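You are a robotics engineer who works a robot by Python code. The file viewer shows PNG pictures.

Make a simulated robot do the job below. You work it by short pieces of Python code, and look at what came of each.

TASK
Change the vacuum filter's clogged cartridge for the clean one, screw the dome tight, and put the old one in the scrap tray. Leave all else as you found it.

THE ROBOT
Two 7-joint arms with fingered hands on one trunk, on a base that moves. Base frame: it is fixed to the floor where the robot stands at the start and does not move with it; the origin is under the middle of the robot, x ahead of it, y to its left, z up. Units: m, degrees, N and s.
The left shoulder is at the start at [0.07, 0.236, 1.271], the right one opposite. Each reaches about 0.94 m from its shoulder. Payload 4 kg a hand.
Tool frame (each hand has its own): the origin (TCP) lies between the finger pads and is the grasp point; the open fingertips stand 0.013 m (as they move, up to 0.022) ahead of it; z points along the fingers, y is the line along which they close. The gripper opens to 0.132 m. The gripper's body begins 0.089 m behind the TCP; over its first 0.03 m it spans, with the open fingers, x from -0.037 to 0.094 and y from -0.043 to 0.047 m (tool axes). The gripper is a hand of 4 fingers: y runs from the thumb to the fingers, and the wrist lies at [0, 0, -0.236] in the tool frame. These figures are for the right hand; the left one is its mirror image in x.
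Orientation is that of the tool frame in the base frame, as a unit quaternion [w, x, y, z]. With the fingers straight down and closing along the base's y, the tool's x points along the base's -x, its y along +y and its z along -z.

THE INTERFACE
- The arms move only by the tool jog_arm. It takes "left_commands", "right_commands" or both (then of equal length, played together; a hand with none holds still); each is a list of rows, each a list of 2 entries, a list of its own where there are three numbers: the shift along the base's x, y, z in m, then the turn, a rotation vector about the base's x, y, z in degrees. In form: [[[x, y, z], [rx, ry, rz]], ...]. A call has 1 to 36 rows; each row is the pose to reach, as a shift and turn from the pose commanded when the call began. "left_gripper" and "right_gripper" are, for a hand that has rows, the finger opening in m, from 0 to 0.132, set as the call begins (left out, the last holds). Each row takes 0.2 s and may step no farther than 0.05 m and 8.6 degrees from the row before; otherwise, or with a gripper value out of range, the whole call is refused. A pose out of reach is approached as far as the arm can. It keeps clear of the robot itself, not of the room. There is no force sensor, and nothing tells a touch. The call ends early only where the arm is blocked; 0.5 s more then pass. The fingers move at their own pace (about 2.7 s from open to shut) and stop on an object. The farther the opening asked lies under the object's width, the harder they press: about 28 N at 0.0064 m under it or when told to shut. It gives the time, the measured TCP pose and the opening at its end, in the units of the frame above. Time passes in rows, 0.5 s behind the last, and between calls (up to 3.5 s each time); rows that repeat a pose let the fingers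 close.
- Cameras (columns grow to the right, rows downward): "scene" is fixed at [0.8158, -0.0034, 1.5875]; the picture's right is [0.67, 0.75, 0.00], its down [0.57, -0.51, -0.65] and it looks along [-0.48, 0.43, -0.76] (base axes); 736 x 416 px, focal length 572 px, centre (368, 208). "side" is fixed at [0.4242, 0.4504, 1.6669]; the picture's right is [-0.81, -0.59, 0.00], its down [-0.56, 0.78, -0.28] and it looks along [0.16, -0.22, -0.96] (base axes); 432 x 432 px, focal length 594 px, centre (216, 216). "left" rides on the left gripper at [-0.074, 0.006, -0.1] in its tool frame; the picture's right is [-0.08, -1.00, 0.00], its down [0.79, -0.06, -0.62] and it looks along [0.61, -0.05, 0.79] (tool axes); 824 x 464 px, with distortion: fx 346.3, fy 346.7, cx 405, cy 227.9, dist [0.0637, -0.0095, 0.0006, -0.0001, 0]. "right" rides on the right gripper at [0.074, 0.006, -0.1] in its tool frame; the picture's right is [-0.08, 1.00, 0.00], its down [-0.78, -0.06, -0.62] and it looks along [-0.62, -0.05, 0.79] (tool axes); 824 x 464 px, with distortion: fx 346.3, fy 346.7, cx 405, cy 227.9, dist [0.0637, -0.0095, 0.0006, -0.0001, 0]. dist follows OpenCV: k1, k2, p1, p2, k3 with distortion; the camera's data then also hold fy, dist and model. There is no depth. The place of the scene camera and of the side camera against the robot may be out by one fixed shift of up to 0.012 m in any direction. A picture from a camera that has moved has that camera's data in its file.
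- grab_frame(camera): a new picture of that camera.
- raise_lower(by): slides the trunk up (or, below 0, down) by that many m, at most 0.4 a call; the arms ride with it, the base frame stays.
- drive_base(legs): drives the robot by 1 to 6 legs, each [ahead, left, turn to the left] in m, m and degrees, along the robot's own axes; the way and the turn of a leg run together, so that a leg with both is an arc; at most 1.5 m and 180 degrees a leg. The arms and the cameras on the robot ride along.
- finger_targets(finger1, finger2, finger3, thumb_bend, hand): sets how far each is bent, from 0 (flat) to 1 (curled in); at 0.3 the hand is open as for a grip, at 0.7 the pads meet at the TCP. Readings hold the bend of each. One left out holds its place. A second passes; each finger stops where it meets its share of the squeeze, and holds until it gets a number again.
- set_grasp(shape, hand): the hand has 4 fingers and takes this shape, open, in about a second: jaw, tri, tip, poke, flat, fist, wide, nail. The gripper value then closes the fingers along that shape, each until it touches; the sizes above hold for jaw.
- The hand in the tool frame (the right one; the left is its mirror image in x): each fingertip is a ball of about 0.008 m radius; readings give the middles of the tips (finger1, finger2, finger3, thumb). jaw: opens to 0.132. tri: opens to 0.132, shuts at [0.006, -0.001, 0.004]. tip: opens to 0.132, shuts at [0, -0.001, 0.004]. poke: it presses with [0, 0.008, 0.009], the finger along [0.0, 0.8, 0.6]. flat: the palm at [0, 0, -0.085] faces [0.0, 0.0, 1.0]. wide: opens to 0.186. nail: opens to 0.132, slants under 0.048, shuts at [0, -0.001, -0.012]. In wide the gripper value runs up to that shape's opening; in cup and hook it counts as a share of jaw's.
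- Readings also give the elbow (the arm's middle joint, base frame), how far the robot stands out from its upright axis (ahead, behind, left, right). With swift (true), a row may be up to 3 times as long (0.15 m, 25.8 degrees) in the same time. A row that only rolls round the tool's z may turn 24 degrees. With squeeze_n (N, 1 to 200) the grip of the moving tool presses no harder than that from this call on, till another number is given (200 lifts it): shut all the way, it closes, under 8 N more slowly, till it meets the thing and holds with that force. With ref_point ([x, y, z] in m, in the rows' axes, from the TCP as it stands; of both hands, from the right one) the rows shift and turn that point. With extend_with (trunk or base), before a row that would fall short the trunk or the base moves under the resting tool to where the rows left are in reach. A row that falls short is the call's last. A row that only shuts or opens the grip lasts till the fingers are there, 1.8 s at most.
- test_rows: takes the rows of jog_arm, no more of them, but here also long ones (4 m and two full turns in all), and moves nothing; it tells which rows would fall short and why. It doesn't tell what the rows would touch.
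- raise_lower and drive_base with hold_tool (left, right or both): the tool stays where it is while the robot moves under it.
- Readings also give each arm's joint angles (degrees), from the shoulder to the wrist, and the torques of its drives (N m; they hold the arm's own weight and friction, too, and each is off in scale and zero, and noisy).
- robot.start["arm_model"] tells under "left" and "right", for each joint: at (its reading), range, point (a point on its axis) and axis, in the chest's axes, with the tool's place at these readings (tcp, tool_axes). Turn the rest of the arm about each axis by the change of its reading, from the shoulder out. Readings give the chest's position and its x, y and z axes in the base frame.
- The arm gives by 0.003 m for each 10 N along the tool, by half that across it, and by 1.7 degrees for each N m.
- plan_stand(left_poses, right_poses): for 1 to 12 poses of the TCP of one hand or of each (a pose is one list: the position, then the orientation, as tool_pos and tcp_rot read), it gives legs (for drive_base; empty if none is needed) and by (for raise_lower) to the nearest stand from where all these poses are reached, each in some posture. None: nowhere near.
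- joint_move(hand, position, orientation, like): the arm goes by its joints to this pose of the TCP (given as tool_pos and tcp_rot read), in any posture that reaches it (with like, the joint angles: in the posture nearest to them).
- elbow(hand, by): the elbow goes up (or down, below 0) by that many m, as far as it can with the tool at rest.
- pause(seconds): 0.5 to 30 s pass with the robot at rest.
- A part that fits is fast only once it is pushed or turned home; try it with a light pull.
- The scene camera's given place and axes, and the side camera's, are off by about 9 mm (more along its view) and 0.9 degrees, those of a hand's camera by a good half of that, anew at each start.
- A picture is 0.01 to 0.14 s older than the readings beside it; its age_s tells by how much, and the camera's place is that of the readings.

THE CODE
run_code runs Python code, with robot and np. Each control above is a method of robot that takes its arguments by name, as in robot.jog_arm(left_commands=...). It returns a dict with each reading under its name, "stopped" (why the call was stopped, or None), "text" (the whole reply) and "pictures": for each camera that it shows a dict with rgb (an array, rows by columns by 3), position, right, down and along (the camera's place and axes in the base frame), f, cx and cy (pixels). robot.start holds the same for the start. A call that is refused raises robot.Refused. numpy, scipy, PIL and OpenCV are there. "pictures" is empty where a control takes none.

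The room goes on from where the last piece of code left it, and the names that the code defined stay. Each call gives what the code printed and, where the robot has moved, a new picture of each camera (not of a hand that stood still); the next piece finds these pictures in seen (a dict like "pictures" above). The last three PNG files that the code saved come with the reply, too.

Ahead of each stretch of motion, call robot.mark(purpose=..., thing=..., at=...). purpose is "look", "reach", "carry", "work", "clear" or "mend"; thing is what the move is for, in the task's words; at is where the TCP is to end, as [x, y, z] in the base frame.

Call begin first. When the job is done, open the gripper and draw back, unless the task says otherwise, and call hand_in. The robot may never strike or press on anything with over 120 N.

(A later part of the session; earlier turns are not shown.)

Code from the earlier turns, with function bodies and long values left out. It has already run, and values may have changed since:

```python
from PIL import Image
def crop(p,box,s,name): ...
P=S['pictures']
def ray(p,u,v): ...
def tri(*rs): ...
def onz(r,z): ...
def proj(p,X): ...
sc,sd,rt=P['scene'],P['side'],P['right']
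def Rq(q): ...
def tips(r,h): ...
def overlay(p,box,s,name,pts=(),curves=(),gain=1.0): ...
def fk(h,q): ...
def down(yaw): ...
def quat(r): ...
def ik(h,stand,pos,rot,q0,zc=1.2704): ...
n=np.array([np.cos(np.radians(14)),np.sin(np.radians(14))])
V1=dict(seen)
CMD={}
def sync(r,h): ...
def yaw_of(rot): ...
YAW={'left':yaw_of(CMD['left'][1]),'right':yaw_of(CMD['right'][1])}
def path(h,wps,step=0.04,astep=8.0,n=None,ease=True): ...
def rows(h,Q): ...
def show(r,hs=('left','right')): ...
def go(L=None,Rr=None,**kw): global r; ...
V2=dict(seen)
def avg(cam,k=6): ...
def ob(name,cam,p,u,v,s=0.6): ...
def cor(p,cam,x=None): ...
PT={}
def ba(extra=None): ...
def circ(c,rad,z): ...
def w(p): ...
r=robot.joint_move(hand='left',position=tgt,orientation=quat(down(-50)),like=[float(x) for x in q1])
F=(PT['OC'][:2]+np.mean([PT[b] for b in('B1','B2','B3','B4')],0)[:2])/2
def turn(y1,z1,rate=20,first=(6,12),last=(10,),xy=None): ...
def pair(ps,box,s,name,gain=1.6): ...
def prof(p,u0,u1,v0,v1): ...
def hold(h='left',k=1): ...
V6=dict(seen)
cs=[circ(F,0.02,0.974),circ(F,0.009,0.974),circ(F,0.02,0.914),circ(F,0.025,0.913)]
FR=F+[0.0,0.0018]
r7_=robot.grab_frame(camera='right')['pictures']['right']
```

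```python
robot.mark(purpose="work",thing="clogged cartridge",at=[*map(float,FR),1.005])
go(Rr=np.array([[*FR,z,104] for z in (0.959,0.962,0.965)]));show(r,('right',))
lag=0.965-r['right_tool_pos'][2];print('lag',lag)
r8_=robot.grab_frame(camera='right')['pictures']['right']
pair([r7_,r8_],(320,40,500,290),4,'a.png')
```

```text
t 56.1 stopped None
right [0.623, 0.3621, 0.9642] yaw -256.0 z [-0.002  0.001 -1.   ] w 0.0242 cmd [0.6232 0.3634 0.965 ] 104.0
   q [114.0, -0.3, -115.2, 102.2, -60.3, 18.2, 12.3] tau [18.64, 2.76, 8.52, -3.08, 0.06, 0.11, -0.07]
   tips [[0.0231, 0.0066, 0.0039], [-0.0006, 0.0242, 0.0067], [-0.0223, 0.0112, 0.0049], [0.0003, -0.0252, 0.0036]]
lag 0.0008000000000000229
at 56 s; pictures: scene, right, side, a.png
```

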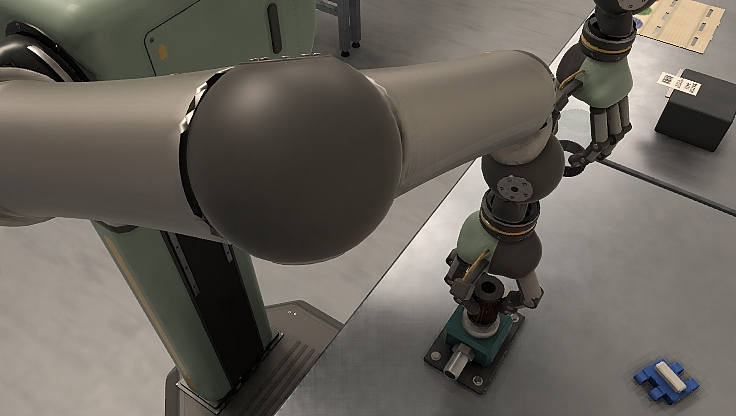

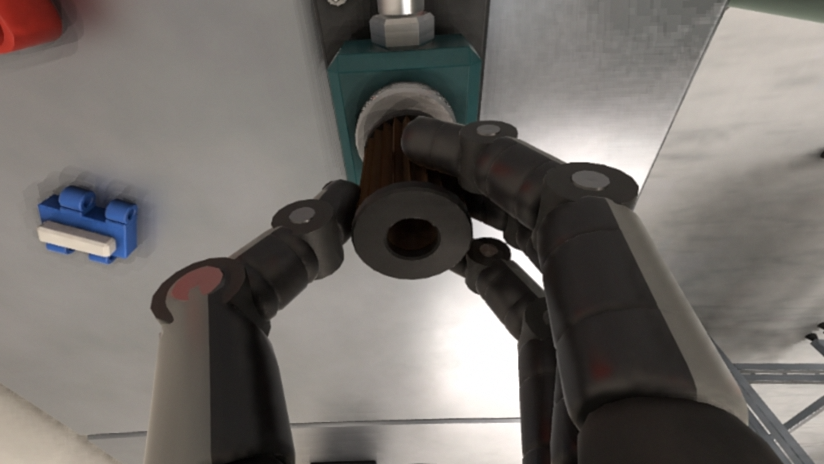

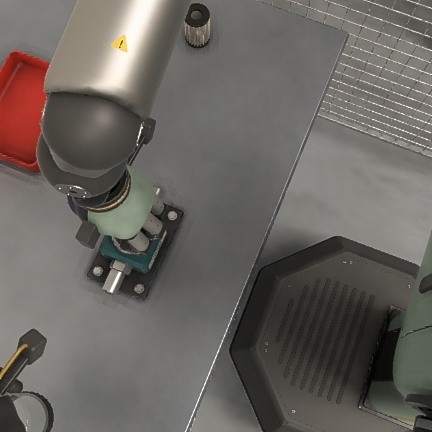

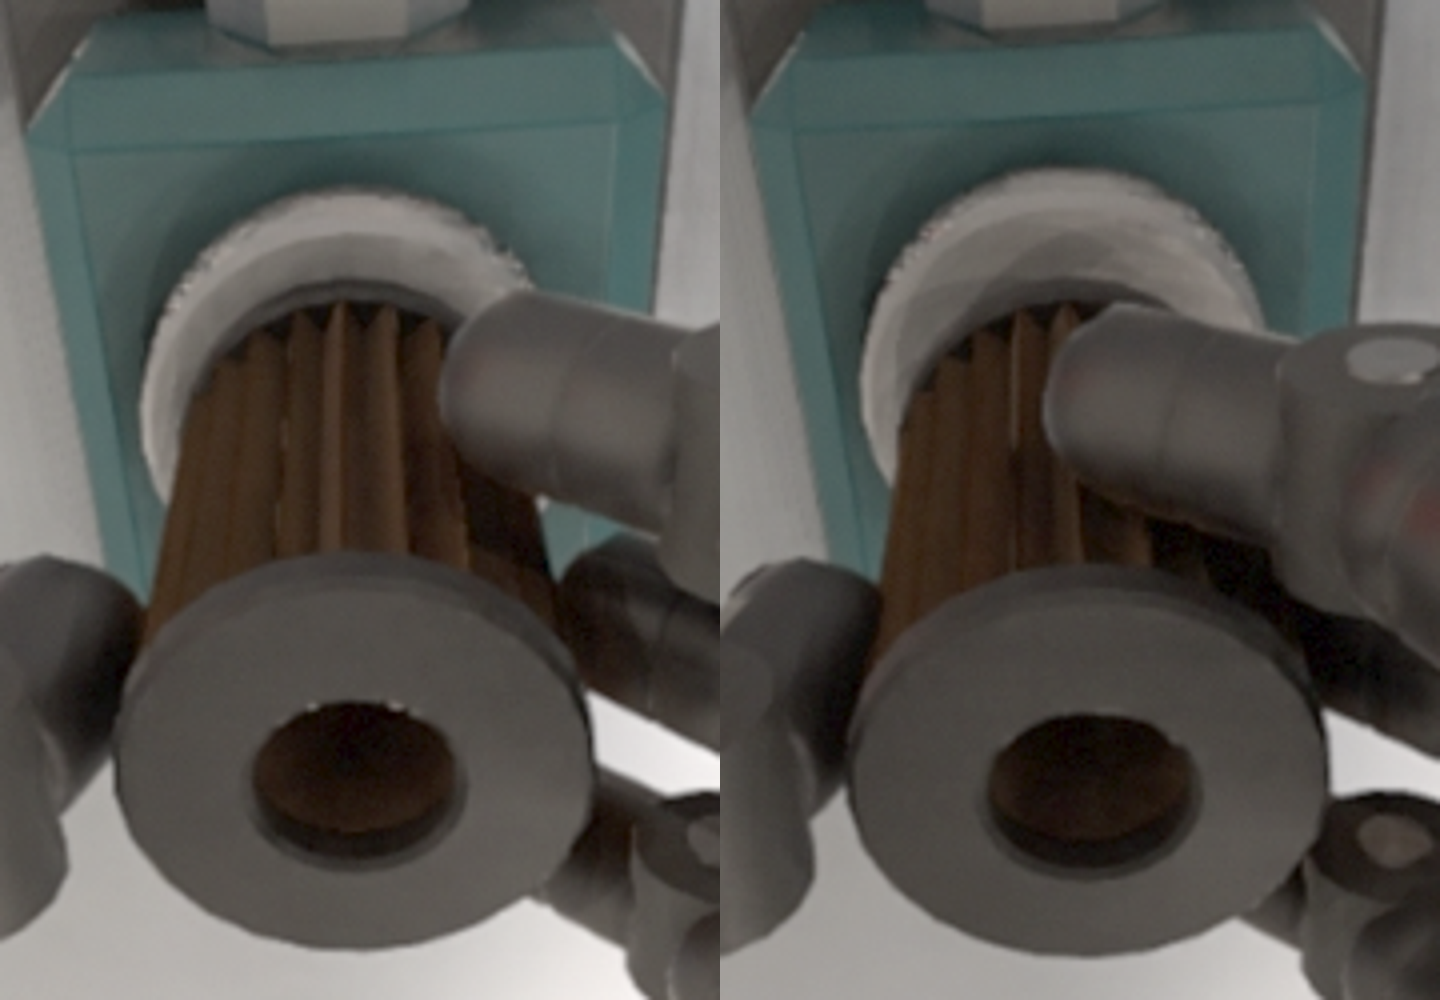

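```python
c1,c2=cor(V1['right'],'right'),cor(V2['right'],'right');c0=cor(P['right'],'right');cs_=cor(sd,'side')
A=tri(ray(c1,363.5,208.5),ray(c2,306.3,338),ray(cs_,35.3,165));B=tri(ray(c1,254,285),ray(c2,149,247.5),ray(cs_,13,51.5));print(A,B)
TC=(A[0]+B[0])/2;print('tray centre',TC)
print('bottom edge',tri(ray(c1,365.5,193),ray(c2,313.5,316),ray(cs_,38,172.5)))
TP=TC[:2]-0.004*n
QR=path('right',[[*FR,1.0,104],[FR[0]+0.03,FR[1]-0.008,1.015,104],[TP[0]-0.035,TP[1]+0.008,0.975,104],[*TP,0.935,104],[*TP,0.905,104]],step=0.03)
print(QR[:,:3]);print(robot.test_rows(right_commands=rows('right',QR))['text'])
```

```text
(array([0.8054, 0.3596, 0.8846]), [0.002, 0.0013, 0.0027]) (array([0.9502, 0.2377, 0.8839]), [0.0003, 0.0, 0.0003])
tray centre [0.8778 0.2986 0.8843]
bottom edge (array([0.8065, 0.3606, 0.8528]), [0.0002, 0.0015, 0.0015])
[[0.6232 0.3634 0.9798]
 [0.6287 0.3619 1.007 ]
 [0.6558 0.3547 1.015 ]
 [0.6843 0.347  1.0136]
 [0.7126 0.3392 1.0104]
 [0.7408 0.3315 1.0057]
 [0.7686 0.3239 0.9994]
 [0.7962 0.3165 0.9916]
 [0.8232 0.3095 0.9819]
 [0.849  0.3033 0.969 ]
 [0.8694 0.2987 0.9484]
 [0.8739 0.2977 0.9198]
 [0.8739 0.2977 0.905 ]]
every row is in reach
right fingertips at the last pose, as now bent (base frame): [[0.873, 0.272, 0.902], [0.85, 0.29, 0.9], [0.857, 0.316, 0.9], [0.898, 0.302, 0.902]]
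at 56 s; pictures: scene, side
```

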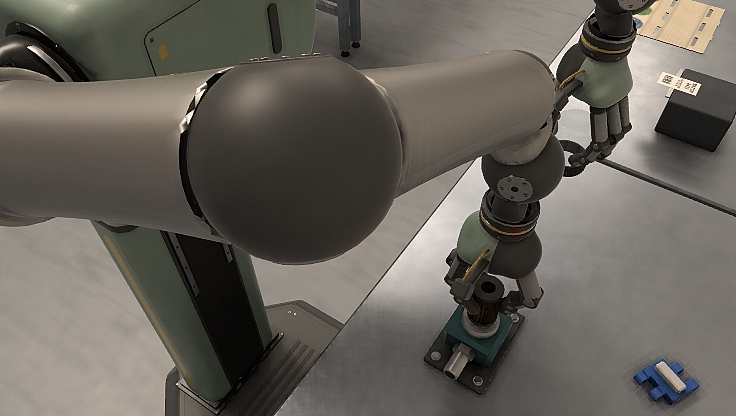

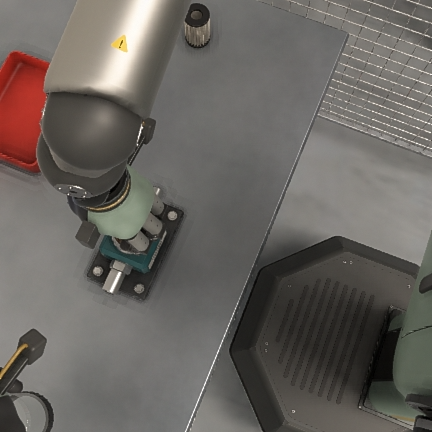

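```python
robot.mark(purpose="carry",thing="clogged cartridge to the scrap tray",at=[*map(float,TP),0.898])
QR=np.vstack([[[*FR,0.974,104],[*FR,0.988,104],[*FR,1.003,104],[0.633,0.3607,1.013,104]],QR[2:-1],[[*TP,0.906,104],[*TP,0.8995,104]]])
go(Rr=QR);show(r,('right',))
```

```text
t 60.5 stopped None
right [0.8743, 0.2966, 0.8982] yaw -255.9 z [-0.002  0.001 -1.   ] w 0.0238 cmd [0.8739 0.2977 0.8995] 104.0
   q [97.7, -0.8, -127.3, 49.6, -64.4, 29.5, -35.0] tau [24.07, -0.23, 6.21, -3.73, 0.13, 0.21, -0.12]
   tips [[0.0231, 0.0066, 0.0039], [0.0004, 0.0245, 0.0044], [-0.0223, 0.0112, 0.0049], [0.0003, -0.0252, 0.0036]]
at 61 s; pictures: scene, right, side
```

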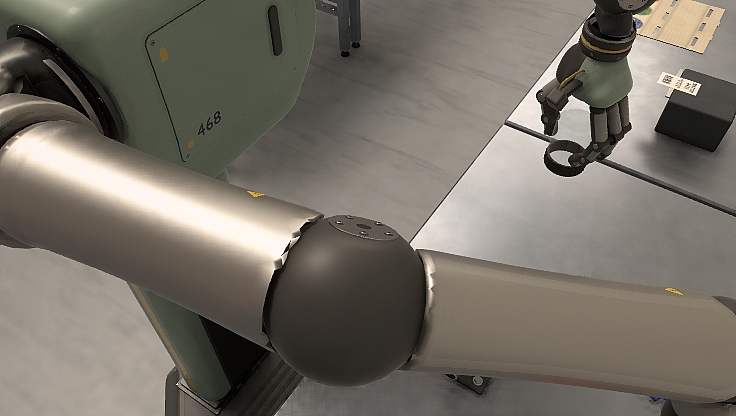

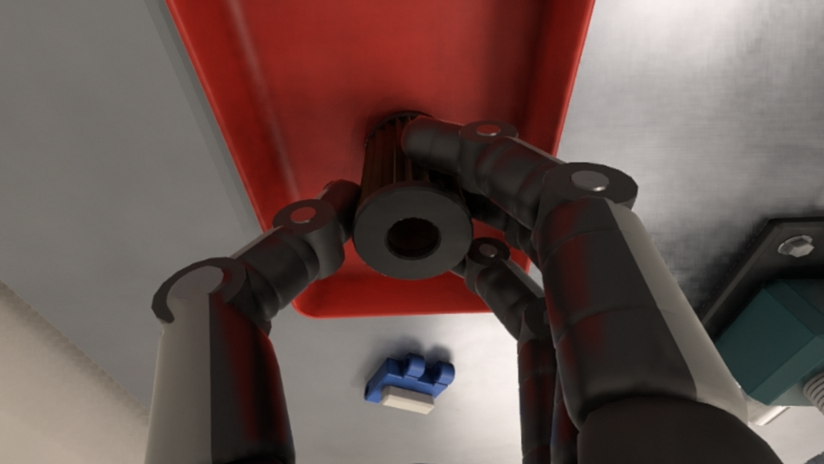

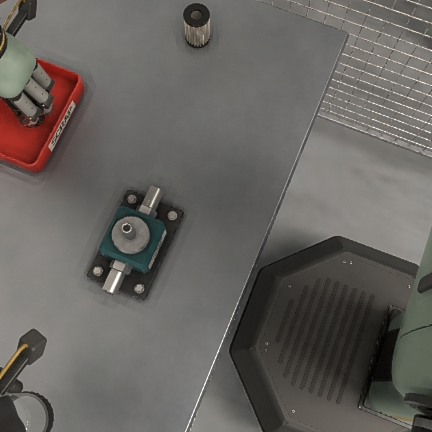

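```python
V7=dict(seen)
robot.mark(purpose="clear",thing="clogged cartridge",at=[*map(float,TP),0.95])
QR=np.vstack([hold('right'),[[*TP,0.912,104],[*TP,0.935,104]]])
N=PT['NC'][:2];NR=N+[-0.0003,0.0013]
save=(CMD['right'],YAW['right']);CMD['right']=(np.array([*TP,0.935]),down(104))
Q2=path('right',[[TP[0]-0.015,TP[1]-0.03,0.965,104],[NR[0]+0.02,NR[1]+0.04,0.965,104],[*NR,0.93,104],[*NR,0.894,104]],step=0.038)
CMD['right']=save[0]
go(Rr=QR,right_gripper=0.066)
robot.mark(purpose="reach",thing="clean cartridge",at=[*map(float,NR),0.894])
print(Q2[:,:3])
go(Rr=Q2);show(r,('right',))
```

```text
[[0.8689 0.2878 0.9486]
 [0.8562 0.2621 0.965 ]
 [0.841  0.2305 0.965 ]
 [0.826  0.1989 0.965 ]
 [0.8112 0.1673 0.965 ]
 [0.7962 0.1356 0.965 ]
 [0.7812 0.1041 0.965 ]
 [0.766  0.0728 0.9635]
 [0.753  0.0469 0.9445]
 [0.7499 0.0406 0.9115]
 [0.7499 0.0406 0.894 ]]
t 66.1 stopped None
right [0.7503, 0.0402, 0.8908] yaw -256.0 z [-0.002  0.001 -1.   ] w 0.0667 cmd [0.7499 0.0406 0.894 ] 104.0
   q [107.7, 48.8, -126.7, 109.8, -64.2, 3.3, -31.7] tau [17.13, -3.3, 9.09, -1.08, 0.11, 0.15, -0.06]
   tips [[0.0233, 0.0409, 0.0046], [0.0003, 0.0405, 0.005], [-0.0225, 0.0407, 0.0055], [-0.0001, -0.0425, 0.0044]]
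at 66 s; pictures: scene, right, side
```

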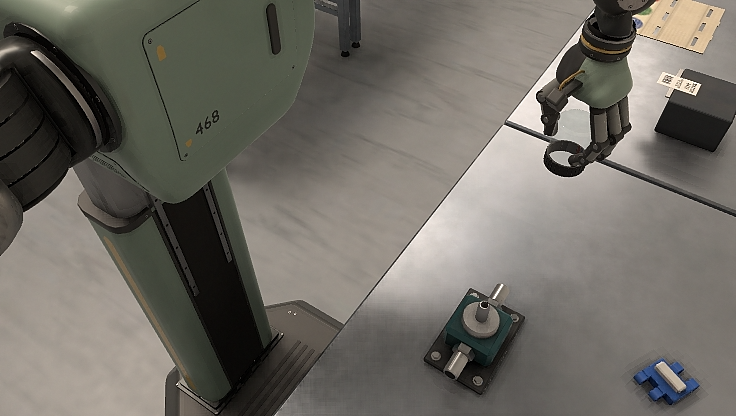

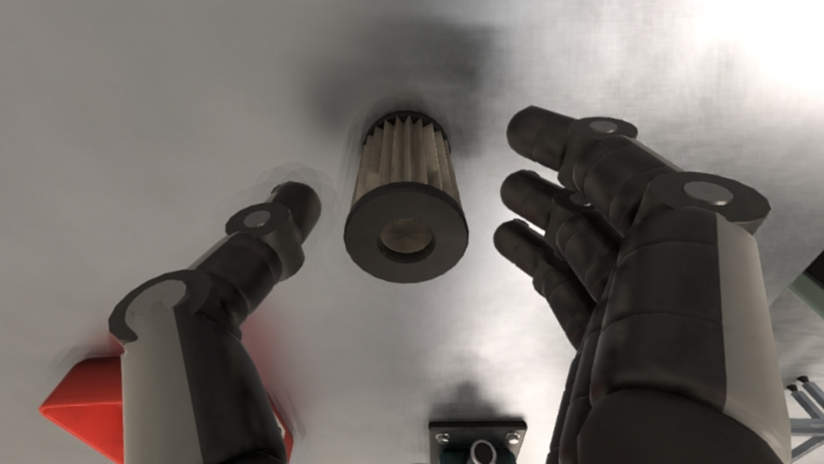

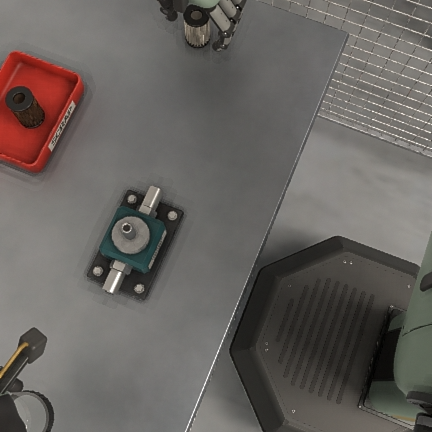

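```python
V8=dict(seen);R8=r
cs=[circ(F,0.025,0.9135),circ(F,0.008,0.9135),circ(F,0.008,0.935),circ(F,0.008,0.945)]
i1=overlay(cor(V8['scene'],'scene'),(450,285,515,350),11,'a.png',curves=cs,gain=1.3)
i2=overlay(cor(V8['side'],'side'),(100,200,165,265),11,'a.png',curves=cs,gain=1.3)
im=Image.new('RGB',(1430,715));im.paste(i1,(0,0));im.paste(i2,(715,0));im.save('a.png')
cn=[circ(N,0.02,0.911),circ(N,0.009,0.911),circ(N,0.02,0.851)]
overlay(cor(V8['right'],'right'),(320,90,500,300),5,'b.png',curves=cn,gain=1.5)
overlay(V8['scene'],(450,285,515,350),12,'c.png',gain=1.3)
```

```text
at 66 s; pictures: a.png, b.png, c.png
```

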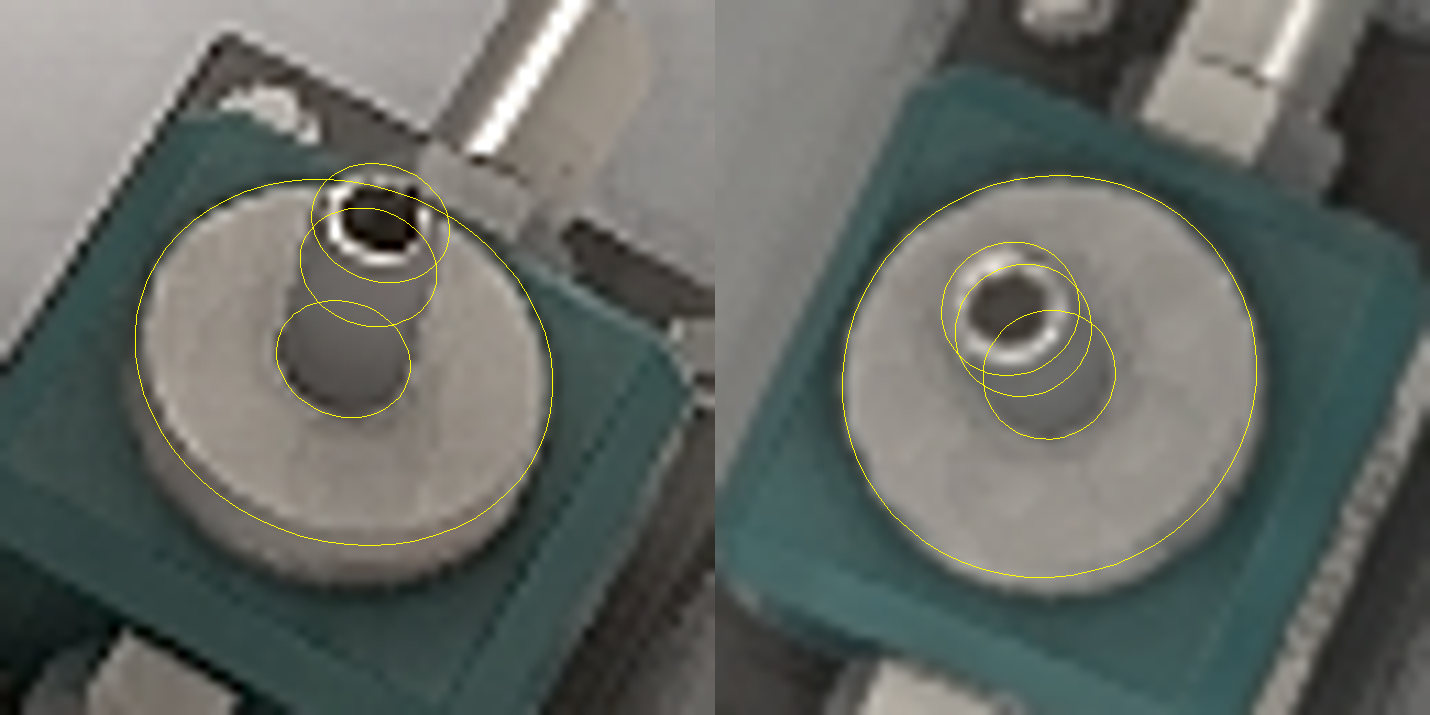

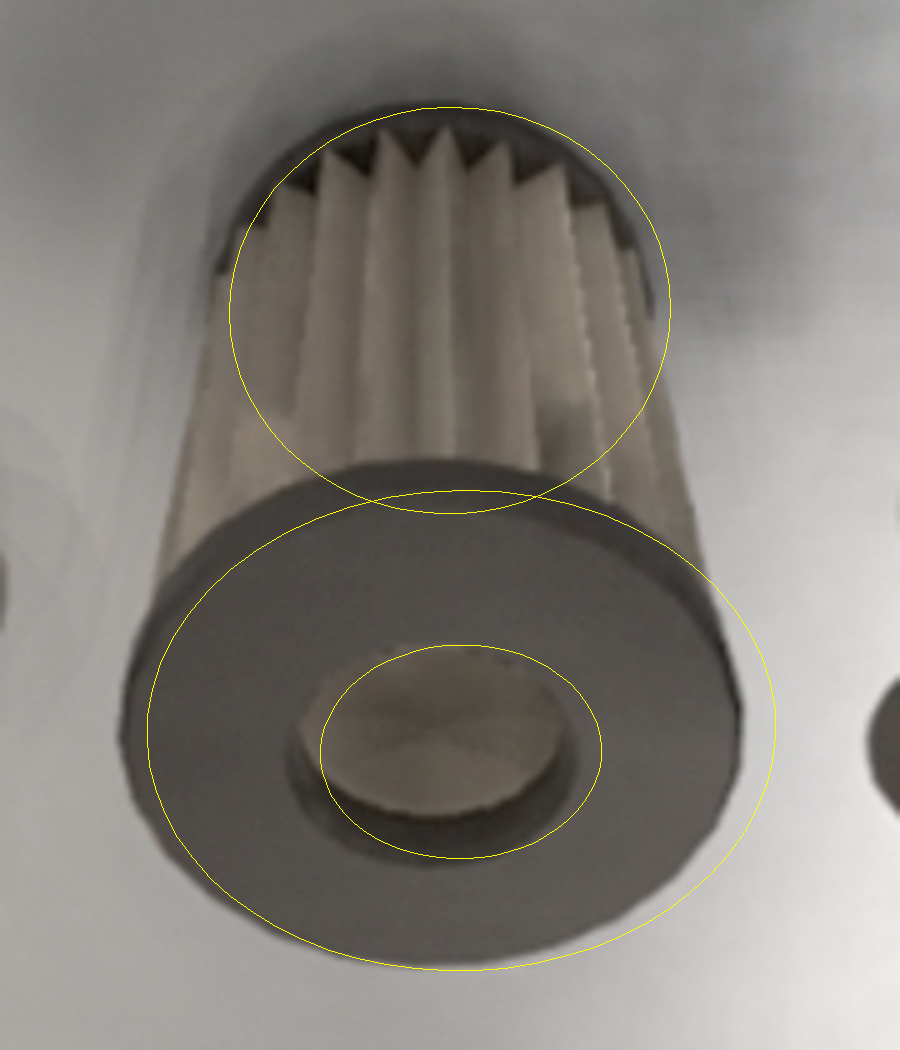

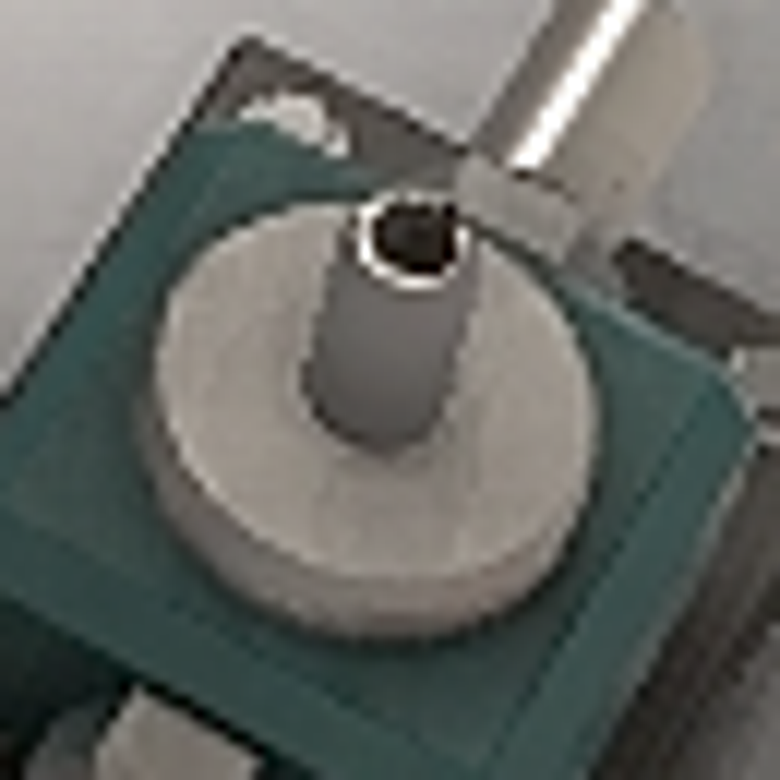

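```python
go(Rr=hold('right'),right_gripper=0.0,squeeze_n=15);show(r,('right',))
R9=r;r9_=robot.grab_frame(camera='right')['pictures']['right']
pair([r7_,r9_],(320,40,500,290),4,'a.png')
```

```text
t 68.0 stopped None
right [0.7504, 0.0402, 0.8909] yaw -256.0 z [-0.002  0.001 -1.   ] w 0.0275 cmd [0.7499 0.0406 0.894 ] 104.0
   q [107.7, 48.8, -126.8, 109.8, -64.2, 3.3, -31.7] tau [18.01, -2.4, 9.76, -0.43, 0.11, 0.14, -0.14]
   tips [[0.023, 0.0175, 0.005], [0.0004, 0.0243, 0.0058], [-0.0233, 0.015, 0.0054], [0.0001, -0.028, 0.0037]]
at 68 s; pictures: scene, right, side, a.png
```

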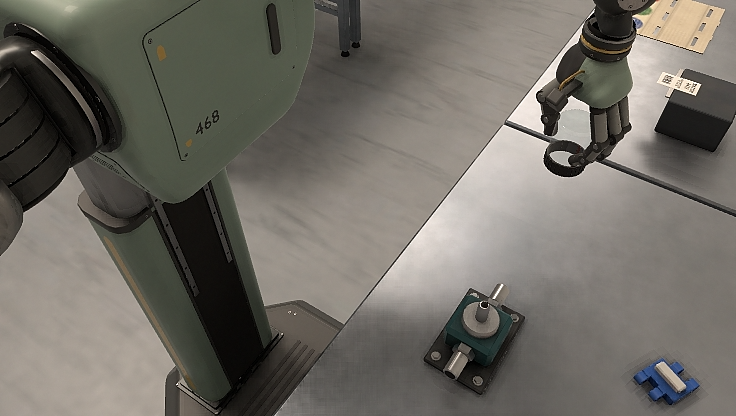

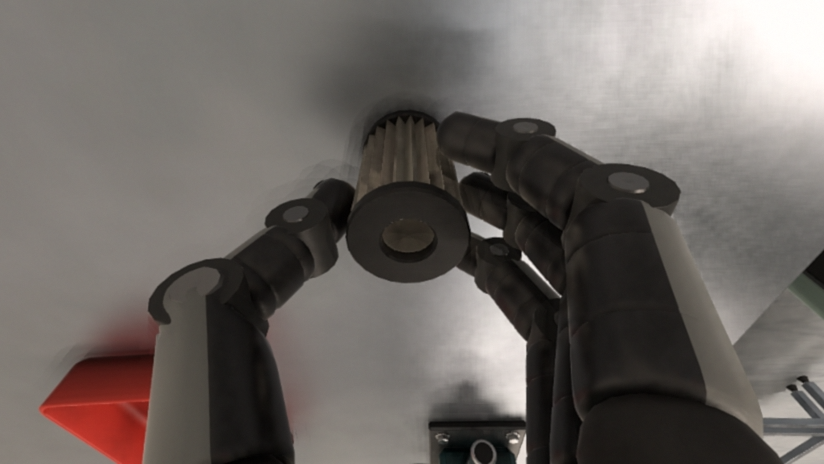

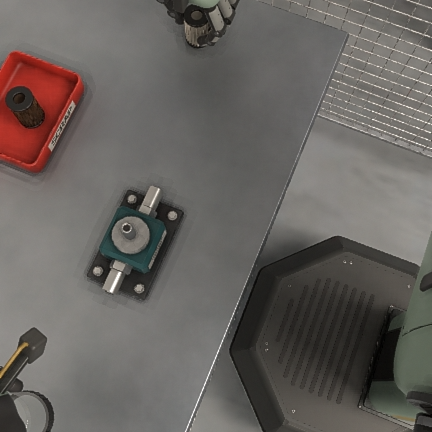

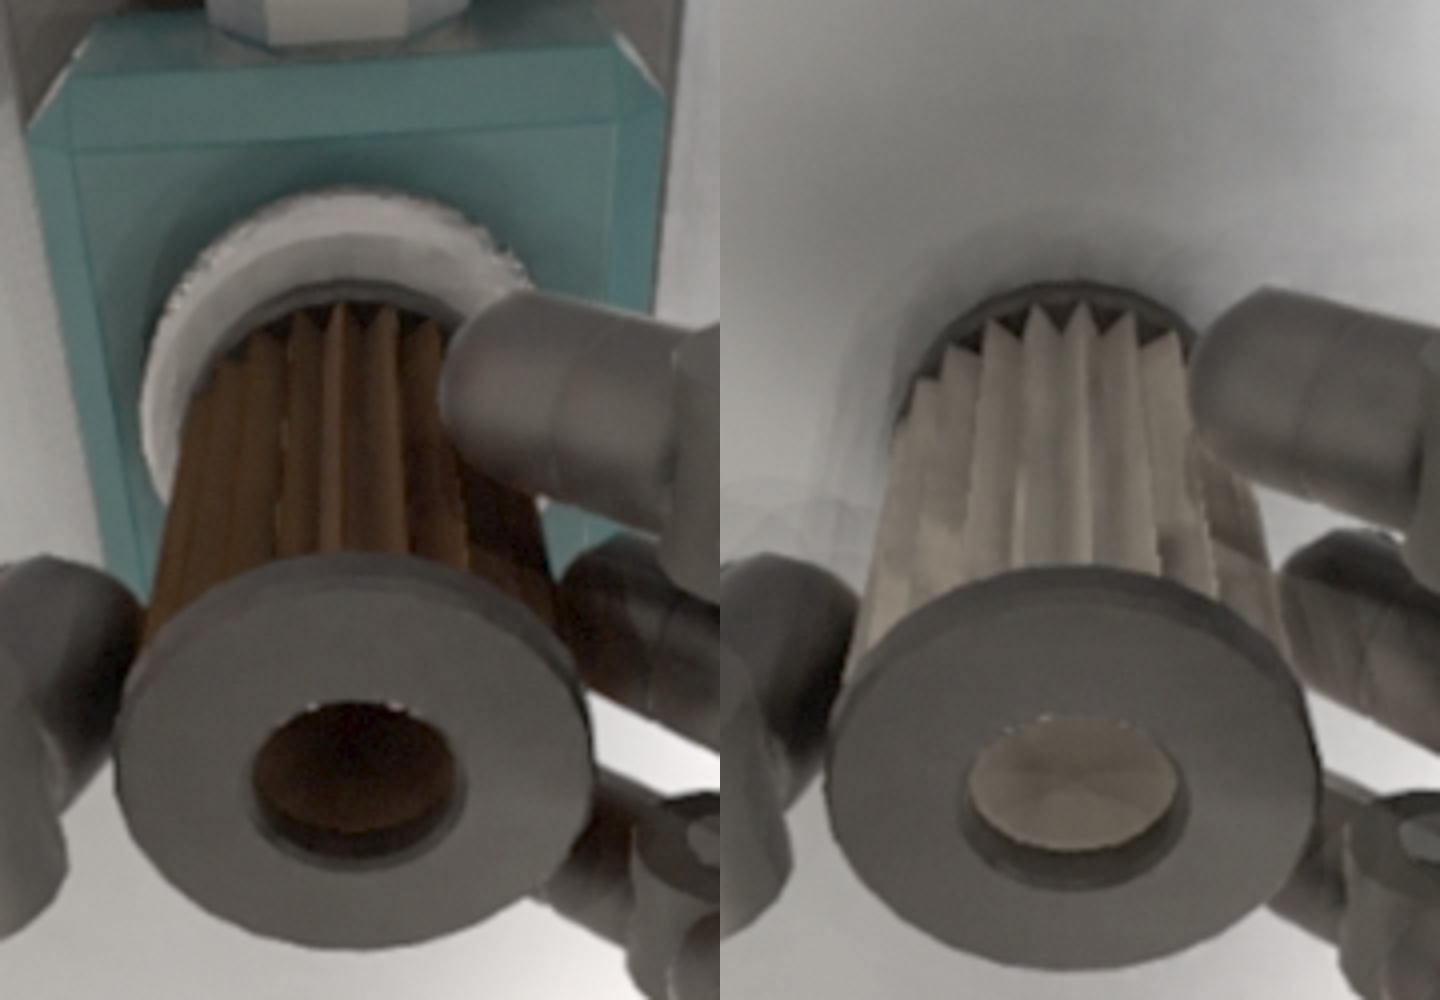

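```python
robot.mark(purpose="carry",thing="clean cartridge",at=[*map(float,FR),0.954])
QR=path('right',[[NR[0],NR[1]+0.001,0.915,104],[0.725,0.10,0.975,104],[0.66,0.275,1.008,104],[*FR,0.995,104]],step=0.034)
print(QR[:,:3])
go(Rr=QR);show(r,('right',))
r10_=robot.grab_frame(camera='right')['pictures']['right']
pair([r9_,r10_],(320,40,500,290),4,'a.png')
```

```text
[[0.7499 0.0413 0.9106]
 [0.7451 0.0535 0.9404]
 [0.7349 0.0766 0.9618]
 [0.7234 0.104  0.9765]
 [0.712  0.1336 0.9865]
 [0.7009 0.164  0.9944]
 [0.6899 0.1947 1.0006]
 [0.6787 0.2257 1.005 ]
 [0.6671 0.2568 1.0076]
 [0.6549 0.2877 1.0077]
 [0.6423 0.3183 1.0045]
 [0.6296 0.3485 0.9987]
 [0.6232 0.3634 0.995 ]]
t 71.8 stopped None
right [0.6224, 0.3632, 0.9954] yaw -256.0 z [-0.002  0.001 -1.   ] w 0.023 cmd [0.6232 0.3634 0.995 ] 104.0
   q [110.1, 2.4, -105.5, 101.1, -71.6, 16.8, 9.1] tau [19.45, 1.65, 9.78, -2.65, -0.04, 0.18, -0.16]
   tips [[0.0226, 0.0117, 0.005], [0.0, 0.0242, 0.0048], [-0.0237, 0.0046, 0.0046], [-0.0002, -0.0258, 0.0031]]
at 72 s; pictures: scene, right, side, a.png
```

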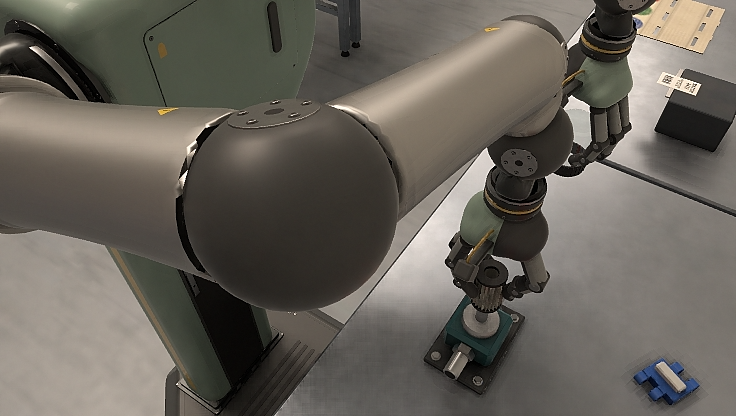

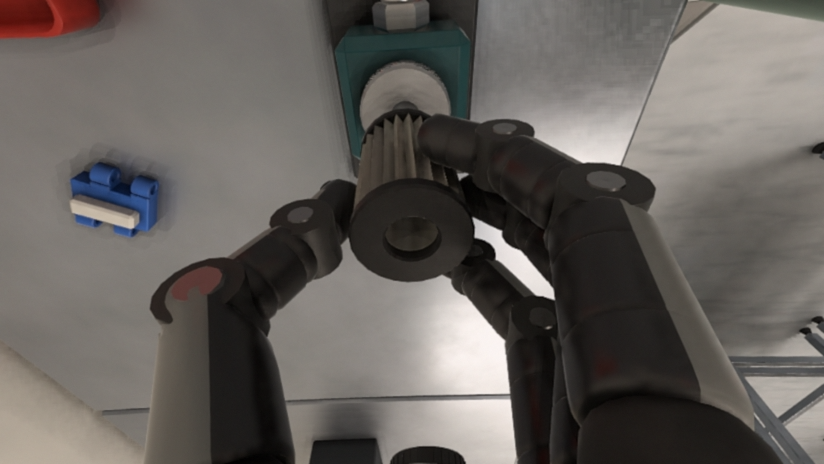

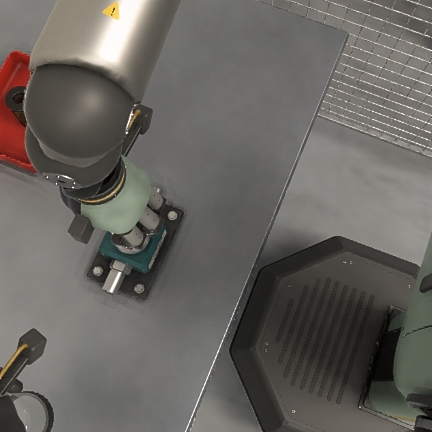

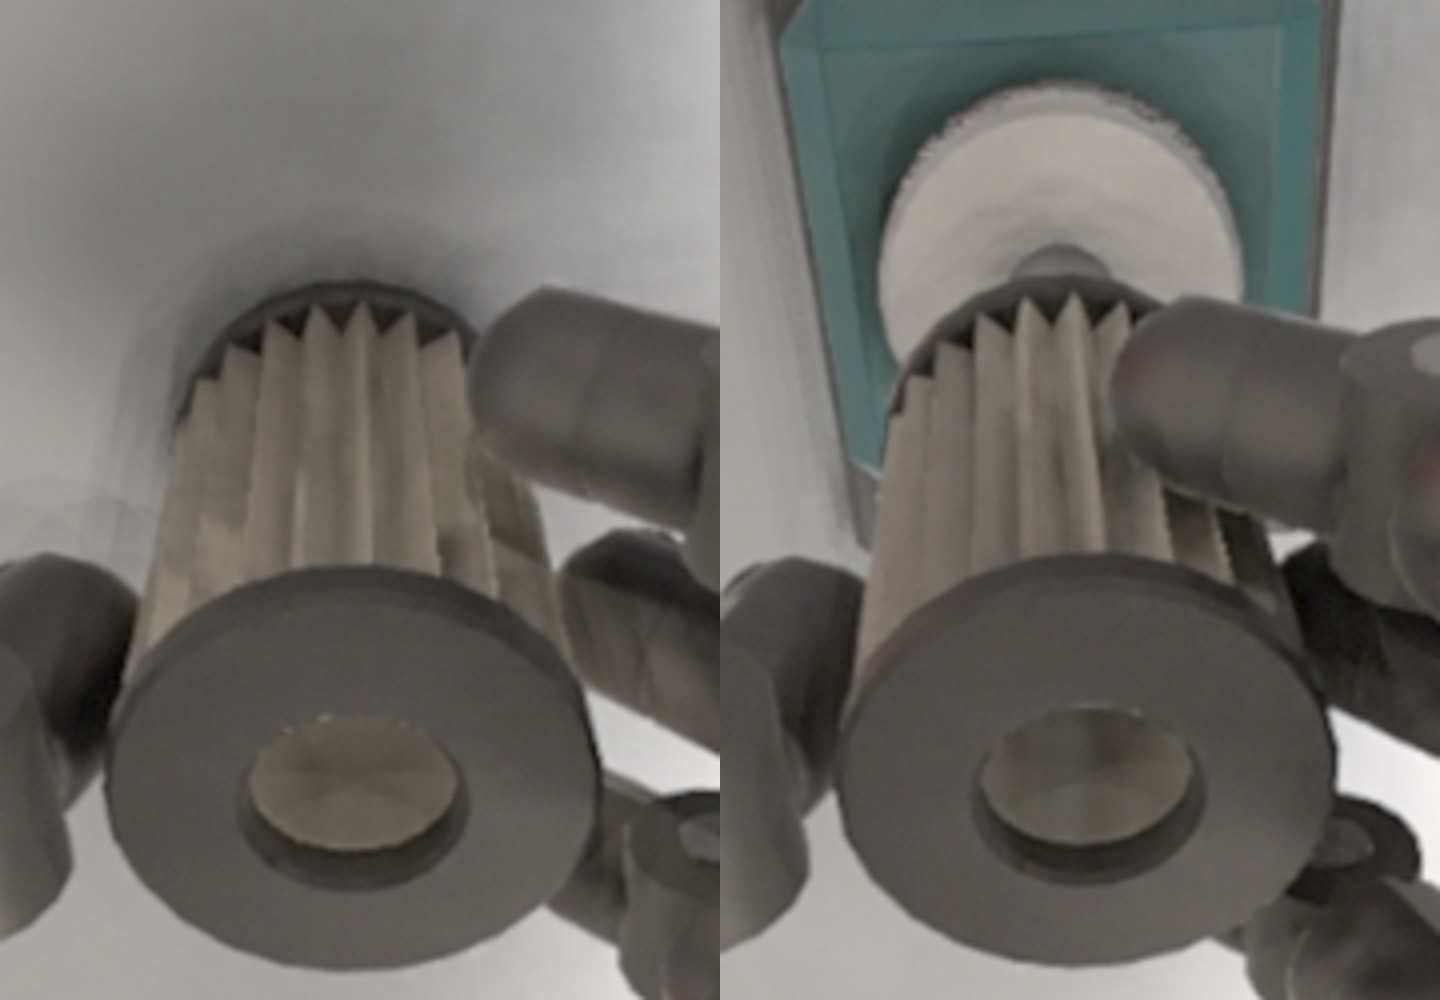

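```python
V9=dict(seen)
cs=[circ(F,0.0245,0.914),circ(F,0.008,0.914),circ(F,0.02,0.9555),circ(F,0.02,1.0155),circ(F,0.009,1.0155)]
overlay(cor(r10_,'right'),(330,50,490,290),5,'a.png',curves=cs,gain=1.6)
overlay(cor(V9['scene'],'scene'),(450,250,530,345),11,'b.png',curves=cs,gain=1.5)
```

```text
at 72 s; pictures: a.png, b.png
```

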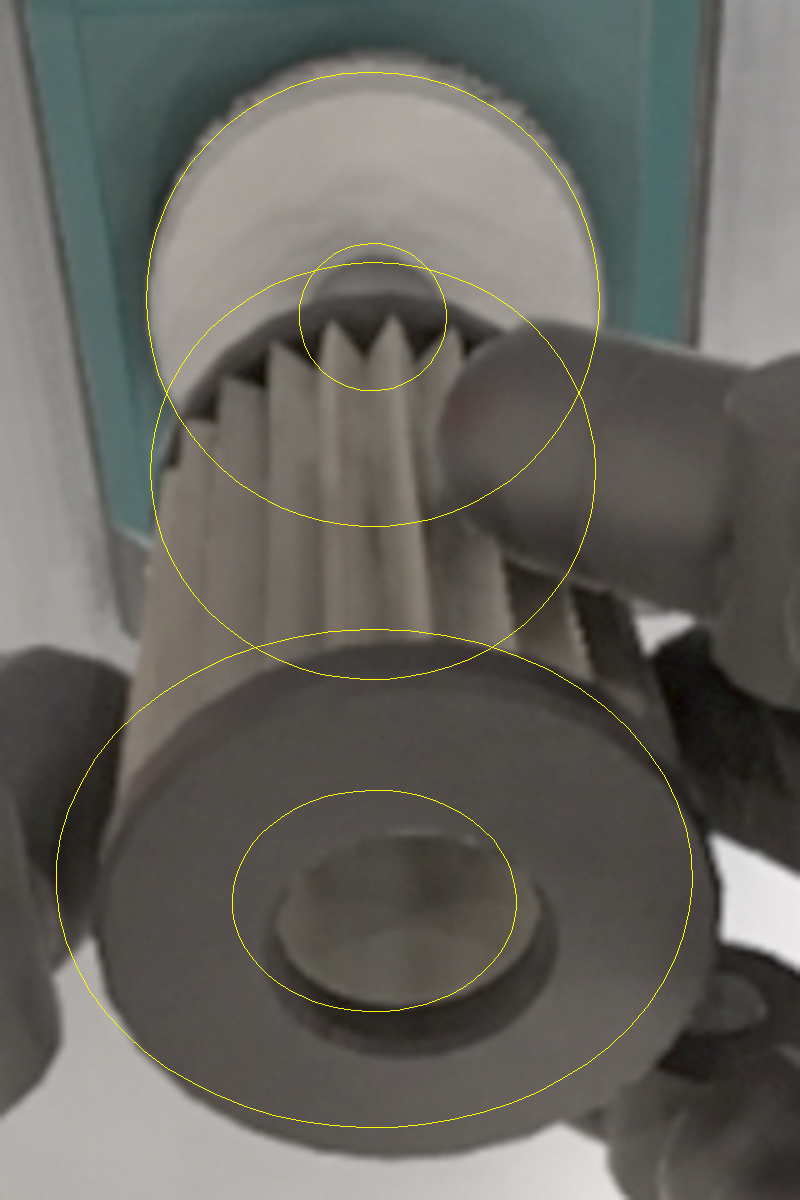

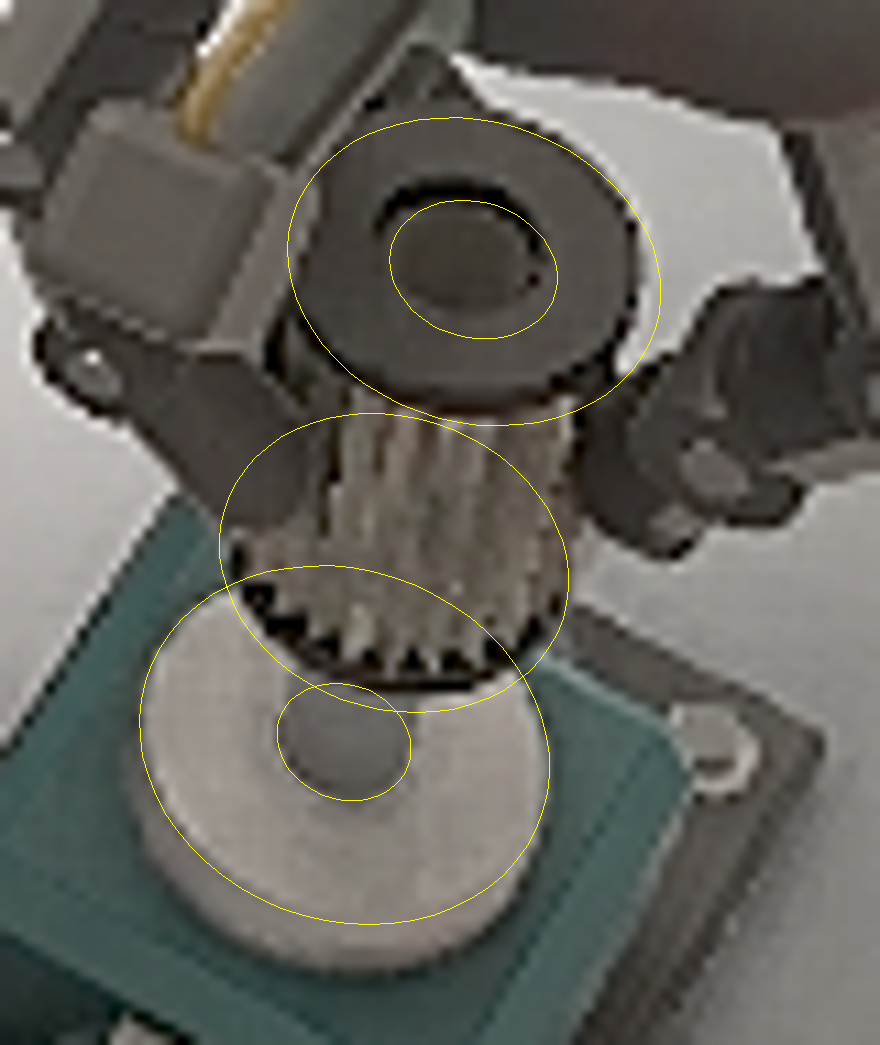

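```python
robot.mark(purpose="work",thing="clean cartridge",at=[0.6245,0.362,0.953])
FI=np.array([0.6247,0.3621])
go(Rr=np.array([[*FI,z,104] for z in (0.991,0.986,0.981,0.976)]));show(r,('right',))
r11_=robot.grab_frame(camera='right')['pictures']['right']
pair([r10_,r11_],(320,40,500,290),4,'a.png')
```

```text
t 73.0 stopped None
right [0.6244, 0.3614, 0.9764] yaw -255.9 z [-0.003  0.002 -1.   ] w 0.023 cmd [0.6247 0.3621 0.976 ] 104.0
   q [108.8, 2.1, -107.7, 100.9, -69.6, 15.2, 8.9] tau [19.02, 2.41, 9.02, -2.92, -0.27, -0.13, -0.19]
   tips [[0.0226, 0.0117, 0.005], [0.0, 0.0242, 0.0048], [-0.0237, 0.0046, 0.0046], [-0.0002, -0.0258, 0.0031]]
at 73 s; pictures: scene, right, side, a.png
```

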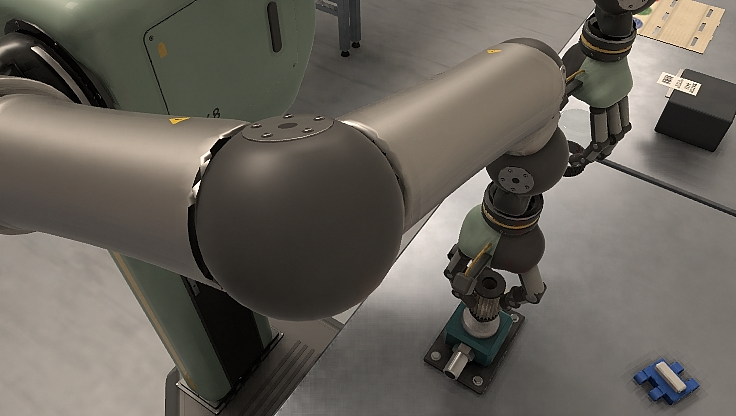

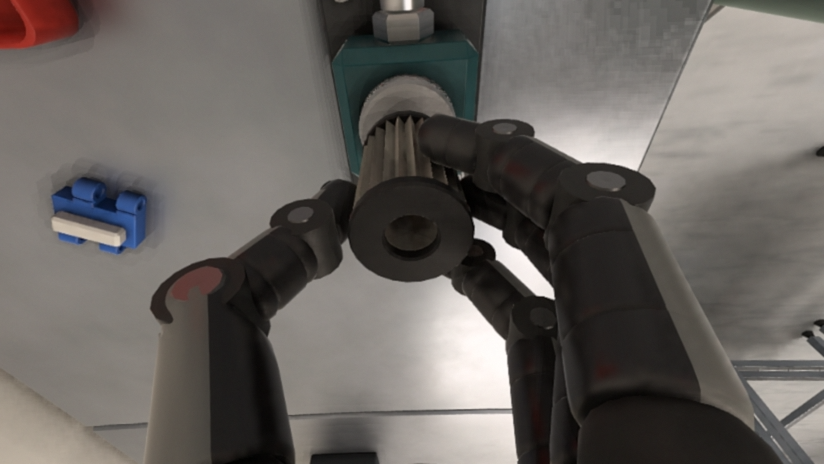

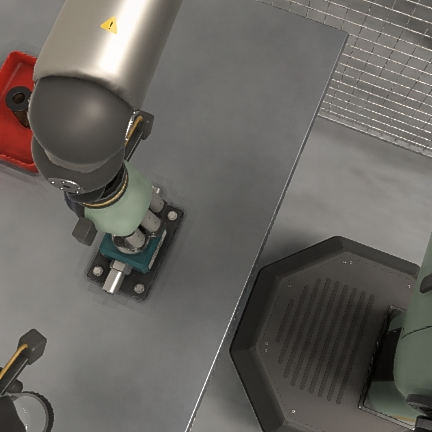

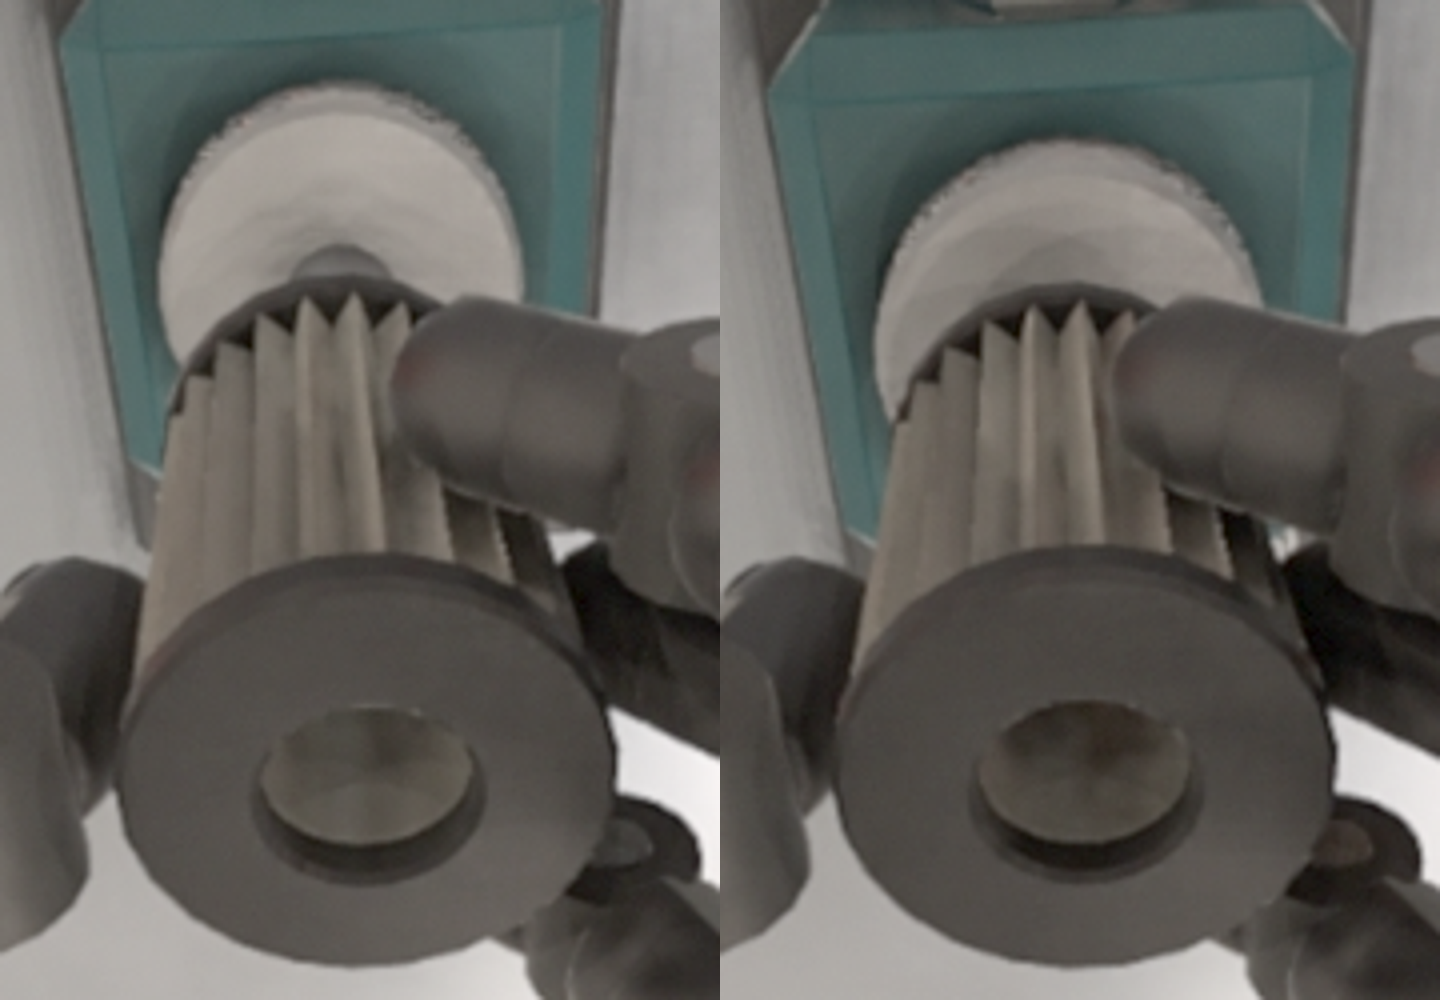

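```python
FI=np.array([0.6245,0.3630])
go(Rr=np.array([[*FI,z,104] for z in (0.970,0.963,0.957,0.953,0.950)]));show(r,('right',))
r12_=robot.grab_frame(camera='right')['pictures']['right']
pair([r7_,r12_],(320,40,500,290),4,'a.png')
s12=robot.grab_frame(camera='scene')['pictures']['scene']
pair([V6['scene'],s12],(450,265,530,345),9,'b.png',gain=1.5)
```

```text
t 74.5 stopped None
right [0.6233, 0.3611, 0.9519] yaw -255.9 z [-0.002  0.004 -1.   ] w 0.023 cmd [0.6245 0.363  0.95  ] 104.0
   q [106.3, 1.5, -109.3, 100.2, -68.3, 12.6, 8.6] tau [18.01, 1.19, 7.14, -1.03, -0.53, 0.22, -0.26]
   tips [[0.0226, 0.0116, 0.0051], [0.0, 0.0242, 0.0048], [-0.023, 0.0049, 0.004], [-0.0002, -0.0258, 0.0031]]
at 74 s; pictures: scene, right, side, a.png, b.png
```

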